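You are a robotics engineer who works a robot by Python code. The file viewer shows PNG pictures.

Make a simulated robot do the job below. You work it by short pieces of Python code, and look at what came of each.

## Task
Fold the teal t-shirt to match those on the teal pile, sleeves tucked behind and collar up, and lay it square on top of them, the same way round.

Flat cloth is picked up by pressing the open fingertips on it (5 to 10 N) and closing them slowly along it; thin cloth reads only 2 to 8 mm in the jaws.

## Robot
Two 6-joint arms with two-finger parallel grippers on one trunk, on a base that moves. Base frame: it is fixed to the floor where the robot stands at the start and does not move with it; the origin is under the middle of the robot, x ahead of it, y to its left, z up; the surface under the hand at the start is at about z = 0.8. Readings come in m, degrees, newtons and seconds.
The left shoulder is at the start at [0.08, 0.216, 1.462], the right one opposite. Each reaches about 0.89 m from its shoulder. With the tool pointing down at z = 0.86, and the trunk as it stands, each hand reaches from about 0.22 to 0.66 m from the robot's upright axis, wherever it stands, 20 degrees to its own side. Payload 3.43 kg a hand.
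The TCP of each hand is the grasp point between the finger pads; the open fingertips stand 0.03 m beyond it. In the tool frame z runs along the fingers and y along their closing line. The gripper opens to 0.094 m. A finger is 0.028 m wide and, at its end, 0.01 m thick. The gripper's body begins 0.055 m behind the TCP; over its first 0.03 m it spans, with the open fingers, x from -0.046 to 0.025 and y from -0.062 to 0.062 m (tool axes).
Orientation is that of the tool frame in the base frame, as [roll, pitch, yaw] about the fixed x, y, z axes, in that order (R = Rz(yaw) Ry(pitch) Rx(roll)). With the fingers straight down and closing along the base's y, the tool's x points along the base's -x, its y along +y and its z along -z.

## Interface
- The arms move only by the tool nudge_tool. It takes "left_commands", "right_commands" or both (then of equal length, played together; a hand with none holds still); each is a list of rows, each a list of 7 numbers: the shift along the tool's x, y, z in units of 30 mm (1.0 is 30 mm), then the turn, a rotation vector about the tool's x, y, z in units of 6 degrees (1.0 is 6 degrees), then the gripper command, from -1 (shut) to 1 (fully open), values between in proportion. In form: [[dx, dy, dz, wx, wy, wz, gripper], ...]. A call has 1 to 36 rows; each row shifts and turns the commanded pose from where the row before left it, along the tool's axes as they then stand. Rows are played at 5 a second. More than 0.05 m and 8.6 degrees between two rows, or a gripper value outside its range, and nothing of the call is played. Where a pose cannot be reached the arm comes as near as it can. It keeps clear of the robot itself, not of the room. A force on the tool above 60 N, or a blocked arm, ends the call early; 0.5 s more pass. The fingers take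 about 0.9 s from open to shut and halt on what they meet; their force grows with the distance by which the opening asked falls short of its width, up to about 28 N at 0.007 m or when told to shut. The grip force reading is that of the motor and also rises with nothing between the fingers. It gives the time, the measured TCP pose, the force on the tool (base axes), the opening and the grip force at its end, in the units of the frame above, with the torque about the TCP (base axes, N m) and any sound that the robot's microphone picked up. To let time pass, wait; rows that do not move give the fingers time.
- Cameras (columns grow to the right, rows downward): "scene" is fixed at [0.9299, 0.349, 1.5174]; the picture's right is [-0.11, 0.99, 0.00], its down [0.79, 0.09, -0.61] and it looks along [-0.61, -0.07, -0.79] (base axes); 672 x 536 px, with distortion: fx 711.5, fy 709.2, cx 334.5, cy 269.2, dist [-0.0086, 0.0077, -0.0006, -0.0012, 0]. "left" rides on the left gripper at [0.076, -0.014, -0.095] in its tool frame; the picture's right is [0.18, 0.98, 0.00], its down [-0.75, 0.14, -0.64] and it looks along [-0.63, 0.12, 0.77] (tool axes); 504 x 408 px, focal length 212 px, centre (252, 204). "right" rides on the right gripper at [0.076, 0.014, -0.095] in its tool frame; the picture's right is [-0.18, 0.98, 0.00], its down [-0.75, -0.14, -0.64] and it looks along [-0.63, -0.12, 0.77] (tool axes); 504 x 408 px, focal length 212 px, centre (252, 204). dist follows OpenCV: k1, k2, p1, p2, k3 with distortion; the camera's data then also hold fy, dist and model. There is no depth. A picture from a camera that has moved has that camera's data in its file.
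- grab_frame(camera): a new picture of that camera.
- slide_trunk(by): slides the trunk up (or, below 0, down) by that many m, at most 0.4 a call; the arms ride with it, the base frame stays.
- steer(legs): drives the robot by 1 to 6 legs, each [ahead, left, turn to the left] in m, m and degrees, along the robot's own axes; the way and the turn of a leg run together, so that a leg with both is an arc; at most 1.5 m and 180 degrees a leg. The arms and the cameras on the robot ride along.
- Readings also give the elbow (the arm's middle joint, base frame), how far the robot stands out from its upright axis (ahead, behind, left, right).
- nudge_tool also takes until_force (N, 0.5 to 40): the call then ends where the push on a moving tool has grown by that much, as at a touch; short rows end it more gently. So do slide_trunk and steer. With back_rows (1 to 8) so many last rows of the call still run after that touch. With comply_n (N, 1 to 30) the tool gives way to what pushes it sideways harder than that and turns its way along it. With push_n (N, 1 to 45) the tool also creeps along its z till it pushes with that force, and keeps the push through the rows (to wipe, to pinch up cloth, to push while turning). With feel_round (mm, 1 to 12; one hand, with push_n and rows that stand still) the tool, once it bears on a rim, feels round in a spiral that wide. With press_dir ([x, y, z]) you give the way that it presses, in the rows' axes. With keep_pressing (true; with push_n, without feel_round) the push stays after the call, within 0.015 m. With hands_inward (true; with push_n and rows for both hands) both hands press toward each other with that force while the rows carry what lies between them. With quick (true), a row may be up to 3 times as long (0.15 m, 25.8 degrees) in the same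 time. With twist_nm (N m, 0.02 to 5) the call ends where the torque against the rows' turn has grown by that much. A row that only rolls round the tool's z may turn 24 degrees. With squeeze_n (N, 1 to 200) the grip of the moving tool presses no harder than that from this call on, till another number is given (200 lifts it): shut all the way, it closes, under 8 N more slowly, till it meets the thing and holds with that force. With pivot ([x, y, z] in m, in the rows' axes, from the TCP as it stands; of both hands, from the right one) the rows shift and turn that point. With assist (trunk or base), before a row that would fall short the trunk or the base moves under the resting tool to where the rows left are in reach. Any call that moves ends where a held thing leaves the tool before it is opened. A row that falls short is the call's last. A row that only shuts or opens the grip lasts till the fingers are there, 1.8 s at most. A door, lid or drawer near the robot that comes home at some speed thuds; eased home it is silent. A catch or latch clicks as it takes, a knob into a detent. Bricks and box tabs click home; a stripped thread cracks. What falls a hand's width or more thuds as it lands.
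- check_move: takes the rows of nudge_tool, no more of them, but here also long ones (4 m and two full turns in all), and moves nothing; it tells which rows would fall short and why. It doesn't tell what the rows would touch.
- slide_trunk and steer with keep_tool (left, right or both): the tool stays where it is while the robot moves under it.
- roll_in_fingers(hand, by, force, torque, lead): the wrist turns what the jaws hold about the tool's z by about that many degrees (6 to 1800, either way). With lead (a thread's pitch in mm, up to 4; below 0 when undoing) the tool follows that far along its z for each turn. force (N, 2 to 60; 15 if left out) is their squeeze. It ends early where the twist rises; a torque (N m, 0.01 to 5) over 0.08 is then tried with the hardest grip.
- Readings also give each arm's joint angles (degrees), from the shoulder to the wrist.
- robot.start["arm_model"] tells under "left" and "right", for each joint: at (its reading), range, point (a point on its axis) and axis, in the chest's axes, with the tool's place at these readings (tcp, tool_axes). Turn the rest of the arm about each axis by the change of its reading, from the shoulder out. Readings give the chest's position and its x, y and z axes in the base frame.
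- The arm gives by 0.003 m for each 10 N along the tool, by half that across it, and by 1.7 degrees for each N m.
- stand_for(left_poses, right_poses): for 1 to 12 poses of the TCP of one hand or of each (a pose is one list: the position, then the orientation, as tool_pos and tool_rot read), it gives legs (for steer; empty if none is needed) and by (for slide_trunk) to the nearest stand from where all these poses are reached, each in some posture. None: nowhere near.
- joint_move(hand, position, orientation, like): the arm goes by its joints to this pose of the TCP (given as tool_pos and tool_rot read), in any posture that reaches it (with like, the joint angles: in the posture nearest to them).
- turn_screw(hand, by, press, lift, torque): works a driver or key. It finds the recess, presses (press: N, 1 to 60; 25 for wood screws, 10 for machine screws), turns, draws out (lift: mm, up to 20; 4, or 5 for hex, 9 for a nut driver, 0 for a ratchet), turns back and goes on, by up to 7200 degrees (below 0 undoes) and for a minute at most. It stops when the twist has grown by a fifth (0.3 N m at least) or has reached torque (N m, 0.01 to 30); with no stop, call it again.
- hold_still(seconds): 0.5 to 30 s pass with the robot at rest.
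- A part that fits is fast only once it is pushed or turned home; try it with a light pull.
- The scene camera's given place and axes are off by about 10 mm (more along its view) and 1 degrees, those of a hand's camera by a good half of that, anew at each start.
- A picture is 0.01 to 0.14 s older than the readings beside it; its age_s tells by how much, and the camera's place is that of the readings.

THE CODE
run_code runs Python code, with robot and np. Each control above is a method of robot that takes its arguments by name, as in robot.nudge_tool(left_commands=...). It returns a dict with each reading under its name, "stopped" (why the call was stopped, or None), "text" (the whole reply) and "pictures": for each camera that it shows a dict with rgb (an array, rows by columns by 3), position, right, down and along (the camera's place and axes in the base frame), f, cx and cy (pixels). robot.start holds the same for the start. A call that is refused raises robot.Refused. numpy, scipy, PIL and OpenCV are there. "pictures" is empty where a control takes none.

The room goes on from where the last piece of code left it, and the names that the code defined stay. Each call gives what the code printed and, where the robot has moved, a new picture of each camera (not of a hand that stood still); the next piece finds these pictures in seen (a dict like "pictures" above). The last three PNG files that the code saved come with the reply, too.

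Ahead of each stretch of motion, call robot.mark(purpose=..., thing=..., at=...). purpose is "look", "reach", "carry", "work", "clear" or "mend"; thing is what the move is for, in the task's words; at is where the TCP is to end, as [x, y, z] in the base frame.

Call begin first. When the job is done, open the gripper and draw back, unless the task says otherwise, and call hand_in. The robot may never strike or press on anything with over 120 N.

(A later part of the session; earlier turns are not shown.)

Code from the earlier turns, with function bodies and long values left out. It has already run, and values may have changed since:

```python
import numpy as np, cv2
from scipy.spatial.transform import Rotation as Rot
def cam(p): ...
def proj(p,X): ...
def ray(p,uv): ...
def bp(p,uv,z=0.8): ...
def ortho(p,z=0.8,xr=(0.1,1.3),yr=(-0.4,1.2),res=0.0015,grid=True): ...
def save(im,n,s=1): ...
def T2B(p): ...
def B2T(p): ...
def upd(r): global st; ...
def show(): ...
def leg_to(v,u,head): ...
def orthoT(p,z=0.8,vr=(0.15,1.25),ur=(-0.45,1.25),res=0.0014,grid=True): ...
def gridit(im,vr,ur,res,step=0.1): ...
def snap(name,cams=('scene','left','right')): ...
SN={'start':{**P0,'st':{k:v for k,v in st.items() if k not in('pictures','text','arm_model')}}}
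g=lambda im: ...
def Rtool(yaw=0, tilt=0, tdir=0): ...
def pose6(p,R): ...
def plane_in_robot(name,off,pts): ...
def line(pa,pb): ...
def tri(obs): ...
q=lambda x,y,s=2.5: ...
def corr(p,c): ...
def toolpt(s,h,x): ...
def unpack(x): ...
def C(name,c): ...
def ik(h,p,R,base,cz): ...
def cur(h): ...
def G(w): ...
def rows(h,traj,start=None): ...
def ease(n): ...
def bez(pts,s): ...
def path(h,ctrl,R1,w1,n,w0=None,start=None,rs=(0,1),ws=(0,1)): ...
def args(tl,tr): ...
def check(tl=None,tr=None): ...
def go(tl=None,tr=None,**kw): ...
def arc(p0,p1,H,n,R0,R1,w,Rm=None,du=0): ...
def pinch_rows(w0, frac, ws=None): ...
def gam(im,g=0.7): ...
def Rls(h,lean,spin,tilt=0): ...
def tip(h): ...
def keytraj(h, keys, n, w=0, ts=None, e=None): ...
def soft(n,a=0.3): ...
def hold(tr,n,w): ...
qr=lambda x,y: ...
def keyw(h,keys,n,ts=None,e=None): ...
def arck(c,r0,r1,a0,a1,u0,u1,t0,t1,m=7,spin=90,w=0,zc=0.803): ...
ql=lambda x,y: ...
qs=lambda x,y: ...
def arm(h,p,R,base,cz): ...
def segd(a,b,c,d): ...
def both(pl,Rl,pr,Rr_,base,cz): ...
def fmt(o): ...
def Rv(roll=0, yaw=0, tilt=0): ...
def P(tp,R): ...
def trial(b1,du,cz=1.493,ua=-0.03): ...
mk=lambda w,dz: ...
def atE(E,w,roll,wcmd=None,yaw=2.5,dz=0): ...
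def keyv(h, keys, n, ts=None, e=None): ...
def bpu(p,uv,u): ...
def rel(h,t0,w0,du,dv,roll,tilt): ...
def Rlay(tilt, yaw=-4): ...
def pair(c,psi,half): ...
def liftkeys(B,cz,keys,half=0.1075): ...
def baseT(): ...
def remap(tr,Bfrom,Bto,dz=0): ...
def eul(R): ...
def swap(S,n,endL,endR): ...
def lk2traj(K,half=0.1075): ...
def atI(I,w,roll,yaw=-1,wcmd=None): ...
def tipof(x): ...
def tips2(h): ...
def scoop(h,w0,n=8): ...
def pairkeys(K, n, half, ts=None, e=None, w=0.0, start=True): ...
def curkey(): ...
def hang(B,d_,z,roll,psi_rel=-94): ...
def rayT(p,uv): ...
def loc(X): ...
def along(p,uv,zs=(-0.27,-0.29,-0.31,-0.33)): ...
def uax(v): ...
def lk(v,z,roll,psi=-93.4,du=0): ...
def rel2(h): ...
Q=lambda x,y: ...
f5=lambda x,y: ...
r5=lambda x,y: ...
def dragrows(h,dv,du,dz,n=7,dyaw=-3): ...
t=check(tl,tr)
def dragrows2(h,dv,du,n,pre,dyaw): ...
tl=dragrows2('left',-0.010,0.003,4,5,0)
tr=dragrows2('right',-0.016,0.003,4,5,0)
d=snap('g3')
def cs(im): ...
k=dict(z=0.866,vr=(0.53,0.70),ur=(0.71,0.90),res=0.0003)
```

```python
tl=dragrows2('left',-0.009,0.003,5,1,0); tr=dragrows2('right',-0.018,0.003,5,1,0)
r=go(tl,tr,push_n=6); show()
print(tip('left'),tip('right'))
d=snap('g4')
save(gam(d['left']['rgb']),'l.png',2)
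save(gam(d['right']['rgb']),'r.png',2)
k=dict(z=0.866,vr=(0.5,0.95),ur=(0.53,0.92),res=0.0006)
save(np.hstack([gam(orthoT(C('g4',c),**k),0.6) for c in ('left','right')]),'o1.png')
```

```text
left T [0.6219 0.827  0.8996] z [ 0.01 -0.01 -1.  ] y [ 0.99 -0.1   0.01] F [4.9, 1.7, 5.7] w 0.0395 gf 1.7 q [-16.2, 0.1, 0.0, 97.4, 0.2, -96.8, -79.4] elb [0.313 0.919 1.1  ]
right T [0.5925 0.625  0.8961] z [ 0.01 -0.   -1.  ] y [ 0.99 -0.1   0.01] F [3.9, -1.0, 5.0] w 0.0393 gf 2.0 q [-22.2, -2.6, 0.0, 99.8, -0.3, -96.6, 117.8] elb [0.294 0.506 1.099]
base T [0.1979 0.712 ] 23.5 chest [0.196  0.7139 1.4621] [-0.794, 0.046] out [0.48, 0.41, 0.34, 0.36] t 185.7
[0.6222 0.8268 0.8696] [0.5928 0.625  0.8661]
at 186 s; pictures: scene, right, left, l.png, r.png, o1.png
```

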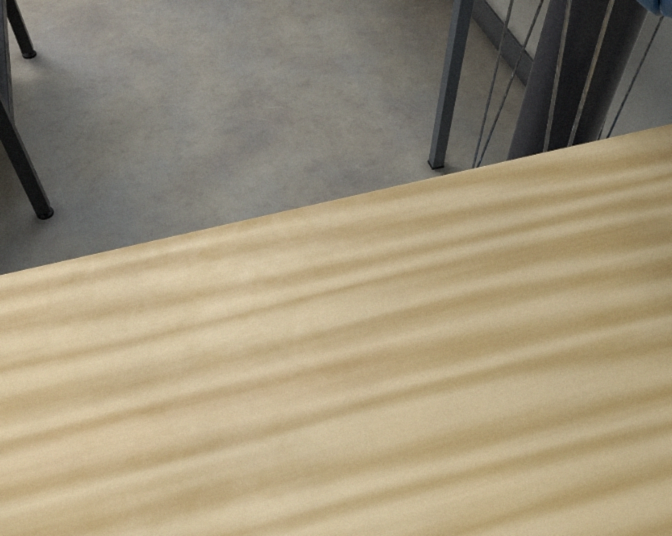

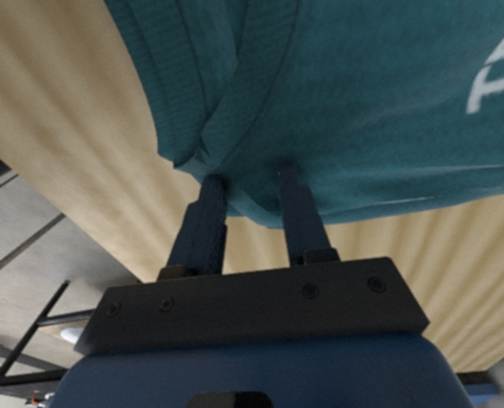

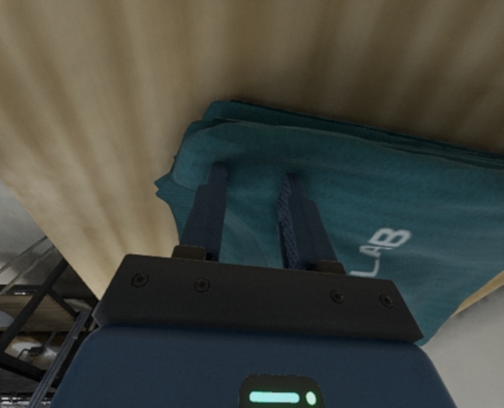

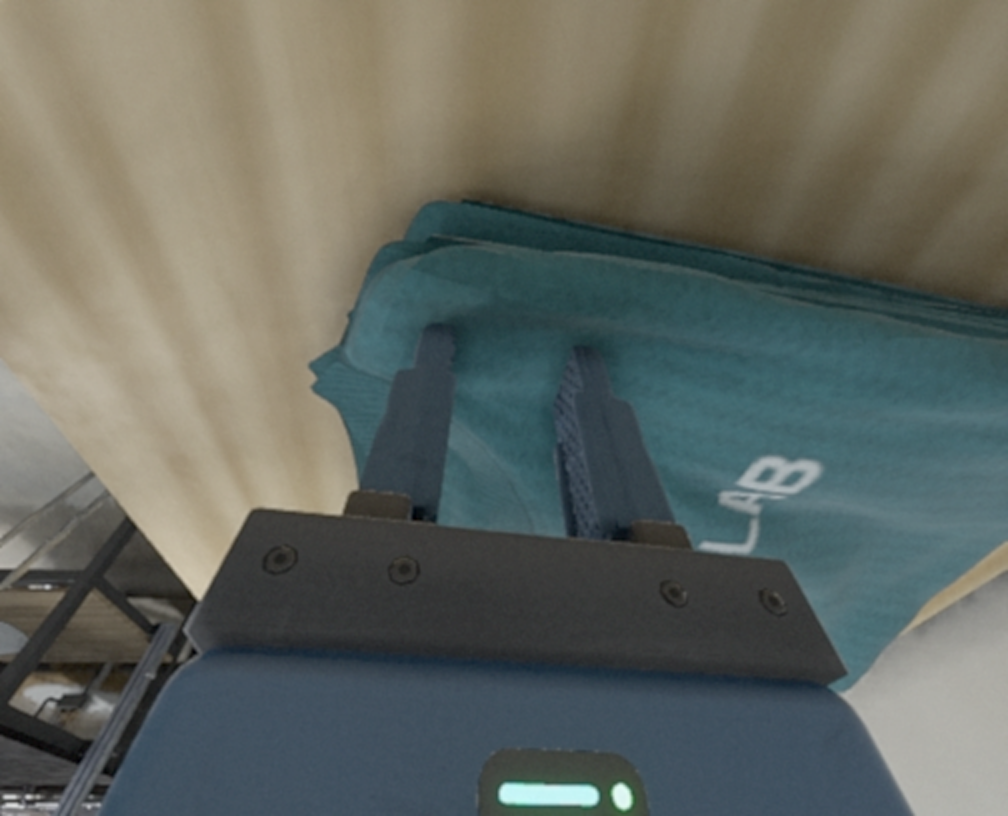

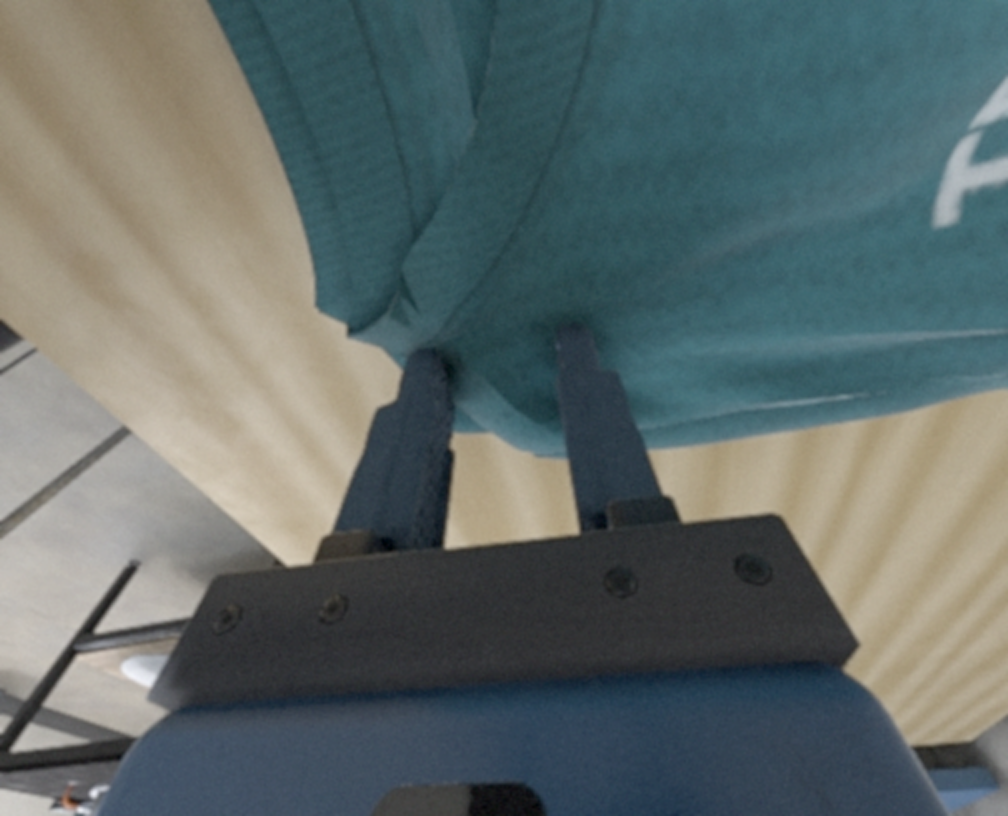

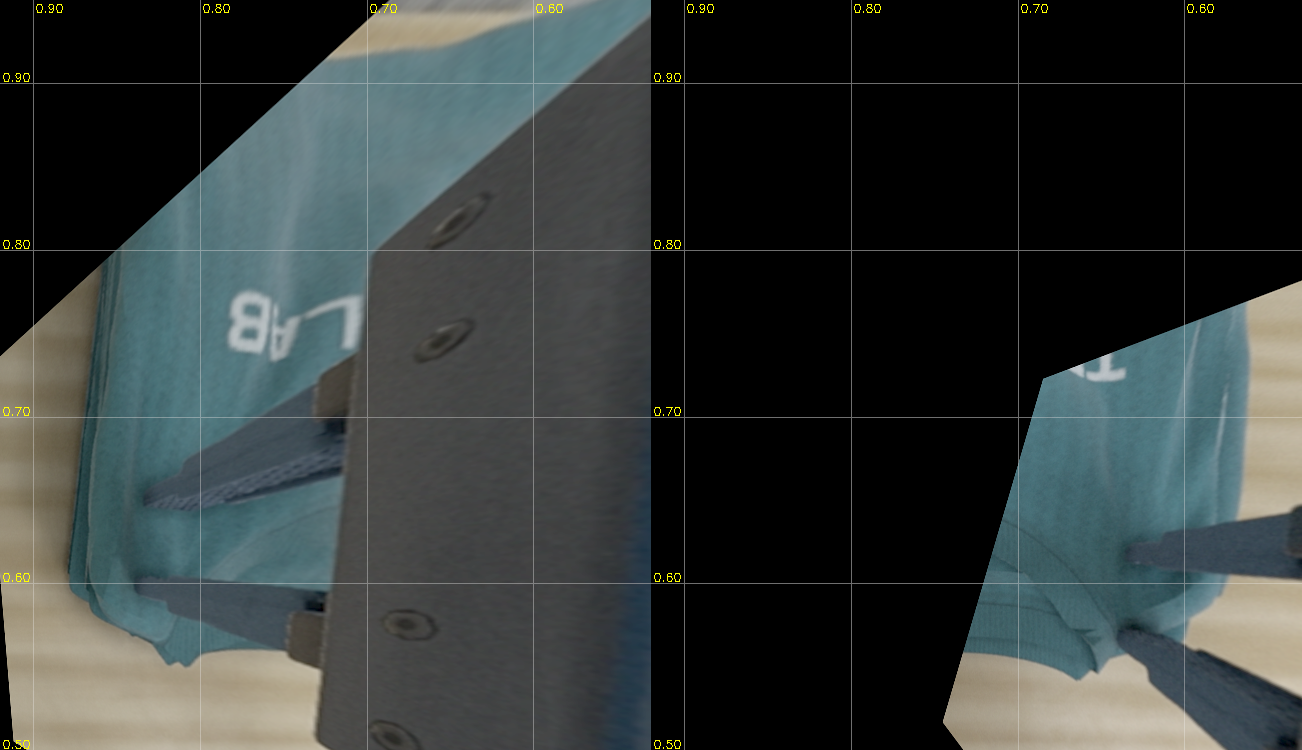

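```python
robot.mark(purpose='clear',thing='folded teal t-shirt on the teal pile',at=[float(x) for x in T2B([0.64,0.595,1.07])])
l0=[*tip('left'),*eul(cur('left')[1]),0.04]; r0=[*tip('right'),*eul(cur('right')[1]),0.04]
KL=[l0,[l0[0],l0[1],0.915,1,l0[4],0,0.04],[0.635,0.829,0.98,10,-94,0,0.066],[0.66,0.83,1.04,20,-93,0,0.094]]
KR=[r0,[r0[0],r0[1],0.912,1,r0[4],0,0.04],[0.615,0.612,0.98,10,-94,0,0.066],[0.65,0.595,1.04,20,-93,0,0.094]]
tl=keyv('left',KL,9,ts=[0,0.3,0.65,1]); tr=keyv('right',KR,9,ts=[0,0.3,0.65,1])
t=check(tl,tr)
if 'every row' in t:
    r=go(tl,tr); show()
    d=snap('h0')
    save(gam(d['left']['rgb']),'l.png',2)
    save(gam(d['right']['rgb']),'r.png',2)
    k=dict(z=0.875,vr=(0.48,0.98),ur=(0.52,0.92),res=0.0008)
    save(np.hstack([gam(orthoT(C(n,c),**k)) for n,c in (('f0','left'),('h0','left'),('h0','right'))]),'o1.png')
```

```text
left_commands 9 max step 0.026 m 4.3 deg
right_commands 9 max step 0.029 m 4.3 deg
every row is in reach
left T [0.6499 0.8306 1.0635] z [ 0.33 -0.01 -0.94] y [ 0.94 -0.05  0.33] F [0.4, 1.1, -0.6] w 0.0938 gf 0.1 q [-17.4, 0.7, 0.0, 125.3, -5.4, -107.4, -77.9] elb [0.317 0.917 1.1  ]
right T [0.6404 0.5954 1.0647] z [ 0.32 -0.02 -0.95] y [ 0.94 -0.05  0.33] F [-1.4, -0.4, -0.7] w 0.0935 gf 0.1 q [-19.0, 0.1, 0.0, 126.3, -7.6, -108.7, 108.2] elb [0.311 0.511 1.1  ]
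base T [0.1979 0.712 ] 23.5 chest [0.1963 0.7142 1.4621] [-0.794, 0.046] out [0.52, 0.41, 0.34, 0.36] t 188.6
at 189 s; pictures: scene, right, left, l.png, r.png, o1.png
```

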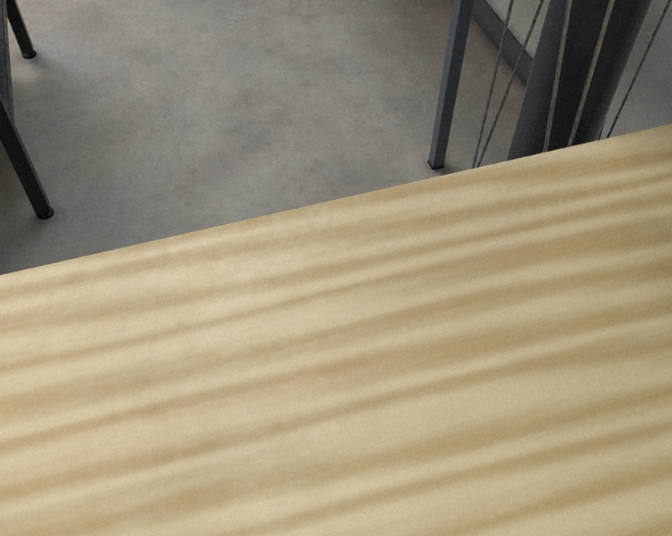

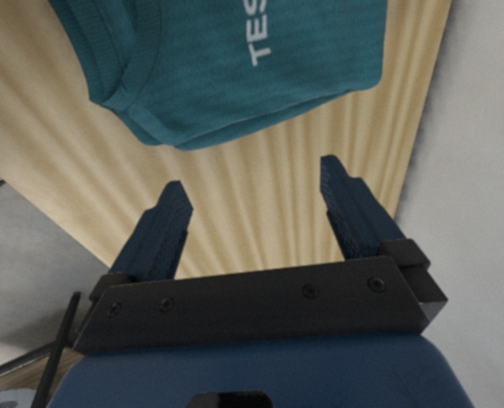

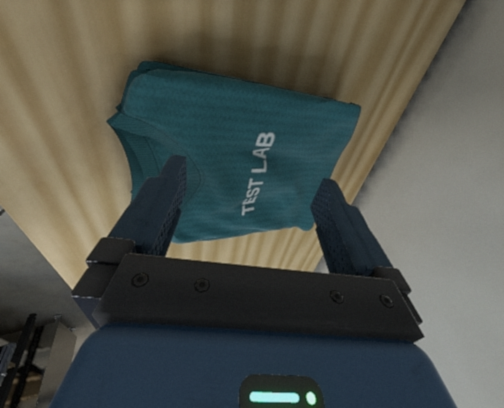

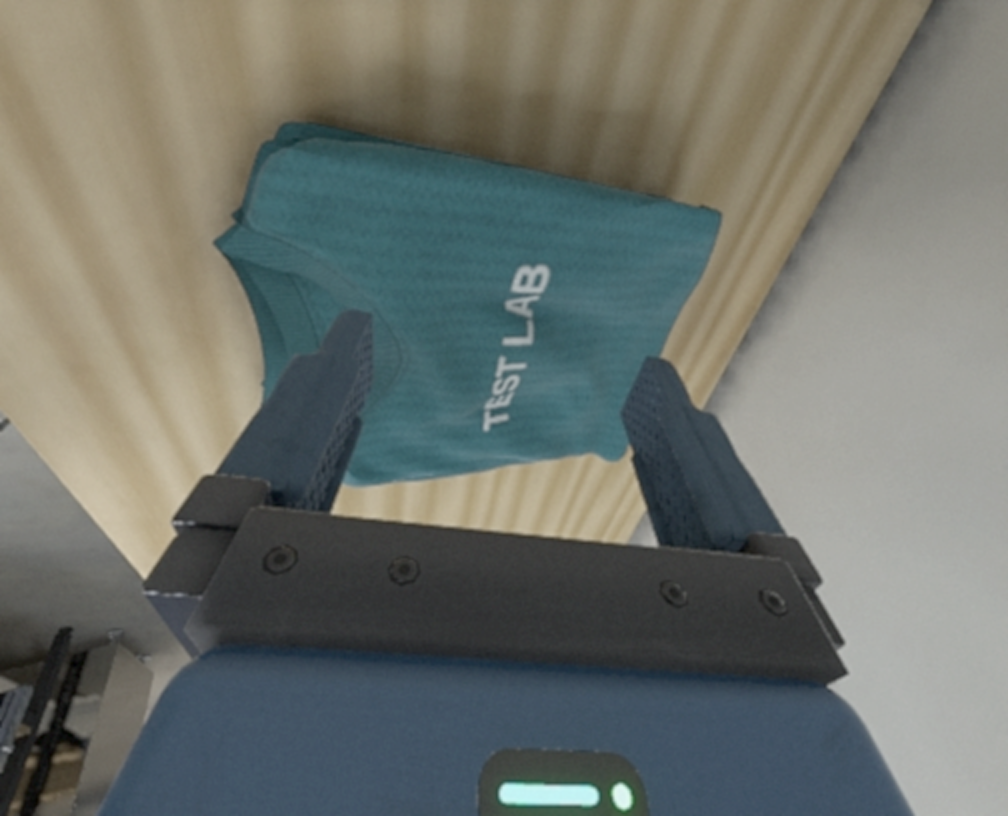

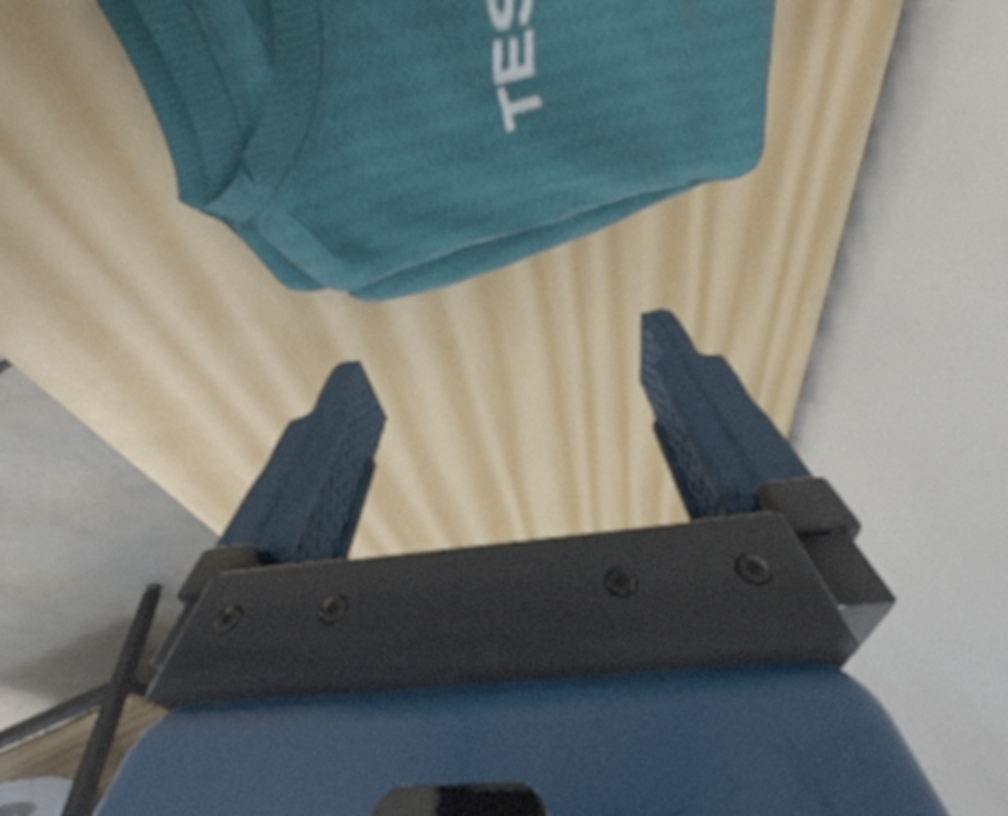

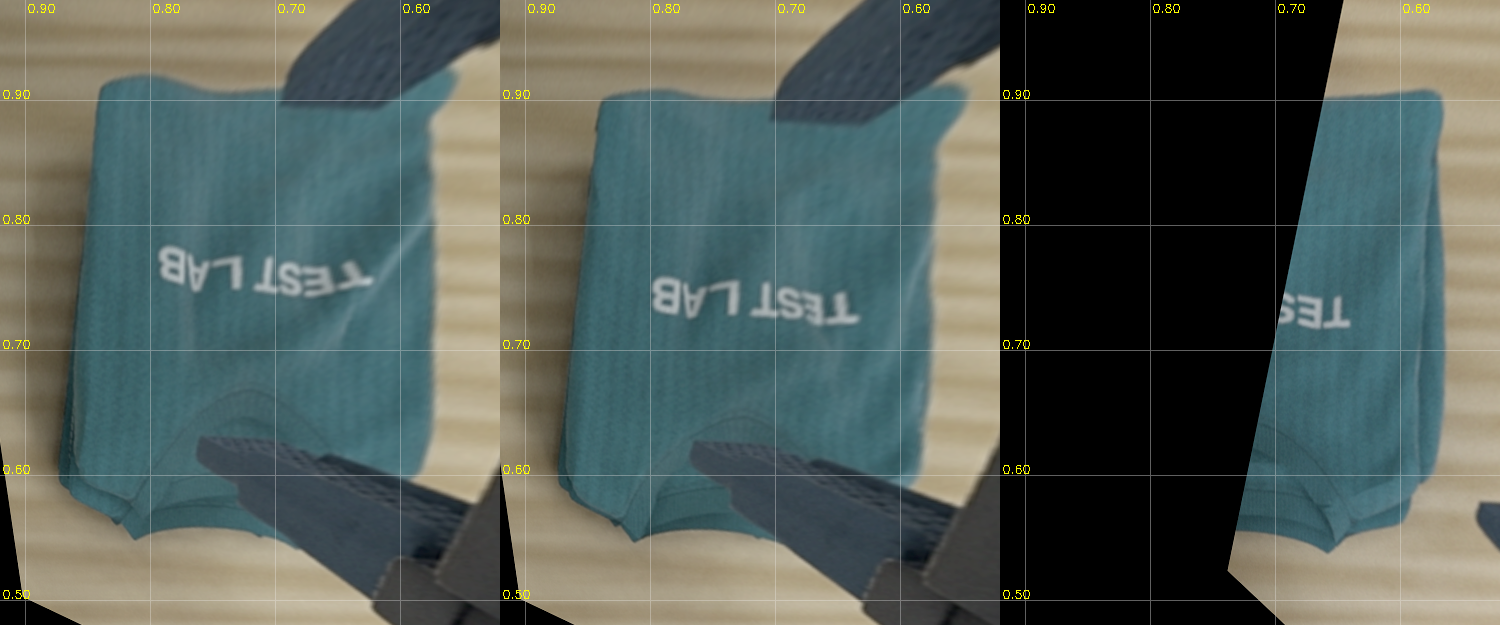

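```python
d=snap('h1')
hl,hr=C('h1','left'),C('h1','right')
print('far R corner',tri([(hl,Q(622,459)),(hr,Q(755,168))]))
print('T1 foot',tri([(hl,Q(506,419)),(hr,Q(540,103))]))
for nm,p,uv,z in [('far L corner',hl,Q(720,213),0.883),('far R corner',hr,Q(755,168),0.888),('shoulder L',hl,Q(280,148),0.872),('shoulder R',hr,Q(350,292),0.87),('neck L',hl,Q(224,246),0.858),('neck R',hr,Q(203,208),0.858),('pile neck L',hl,Q(214,243),0.84),('pile neck R',hr,Q(180,200),0.842)]:
    print(nm,B2T(bp(p,[uv],z)[0]).round(3))
print('change since last picture',np.abs(cv2.GaussianBlur(SN['h1']['left']['rgb'],(7,7),0).astype(int)-cv2.GaussianBlur(SN['h0']['left']['rgb'],(7,7),0)).max())
save(gam(d['left']['rgb'][40:260,90:380],0.6),'l.png',4)
save(gam(d['right']['rgb'][0:170,40:400],0.7),'r.png',3)
```

```text
far R corner (array([0.889 , 0.5744, 0.8935]), [0.0024, 0.0024])
T1 foot (array([0.7417, 0.6494, 0.8789]), [0.0008, 0.0008])
far L corner [0.89  0.841 0.883]
far R corner [0.891 0.573 0.888]
shoulder L [0.589 0.861 0.872]
shoulder R [0.594 0.582 0.87 ]
neck L [0.548 0.805 0.858]
neck R [0.541 0.65  0.858]
pile neck L [0.539 0.8   0.84 ]
pile neck R [0.528 0.656 0.842]
change since last picture 22
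at 189 s; pictures: l.png, r.png
```

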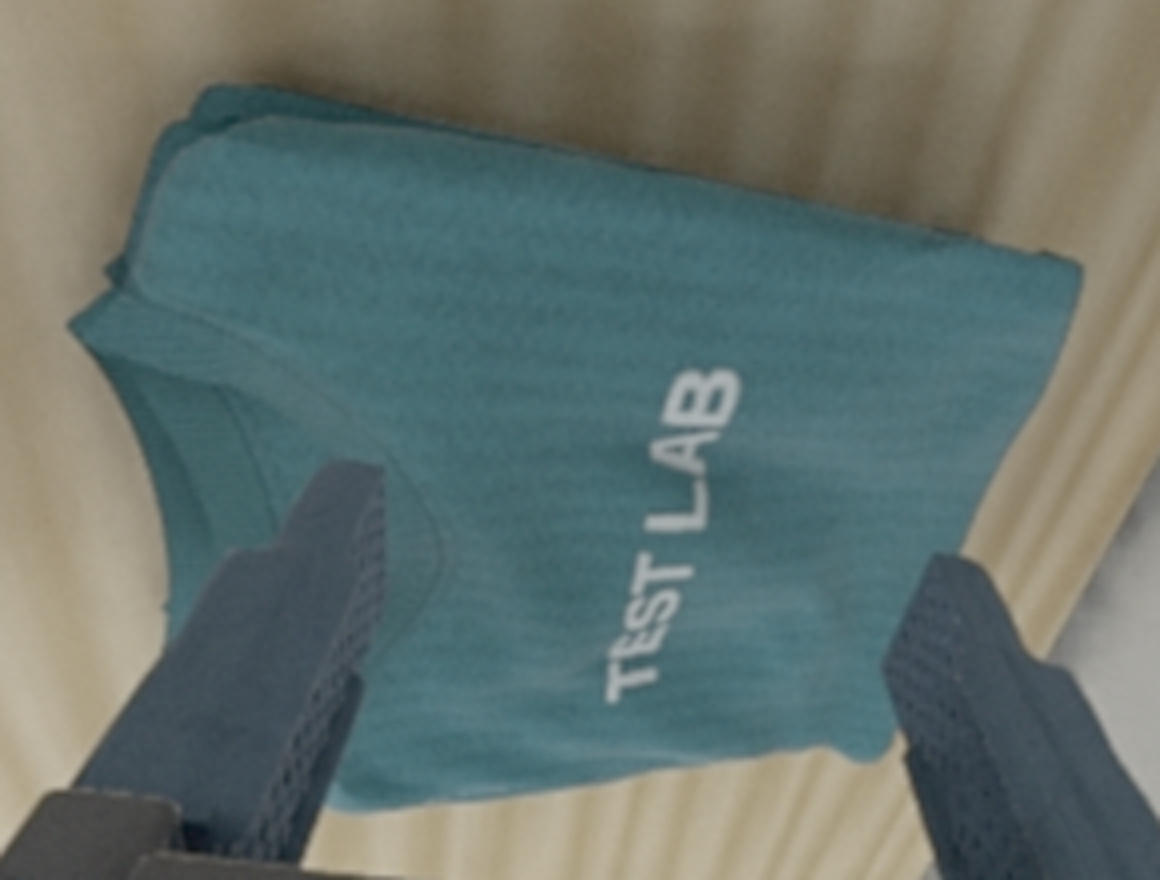

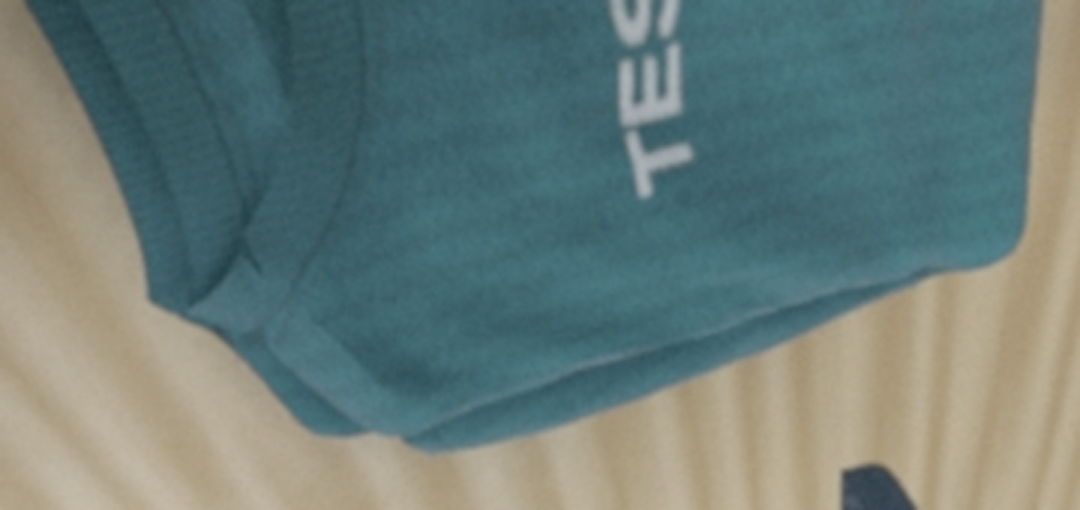

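Request:
hand_in()

```text
Handed in.
```

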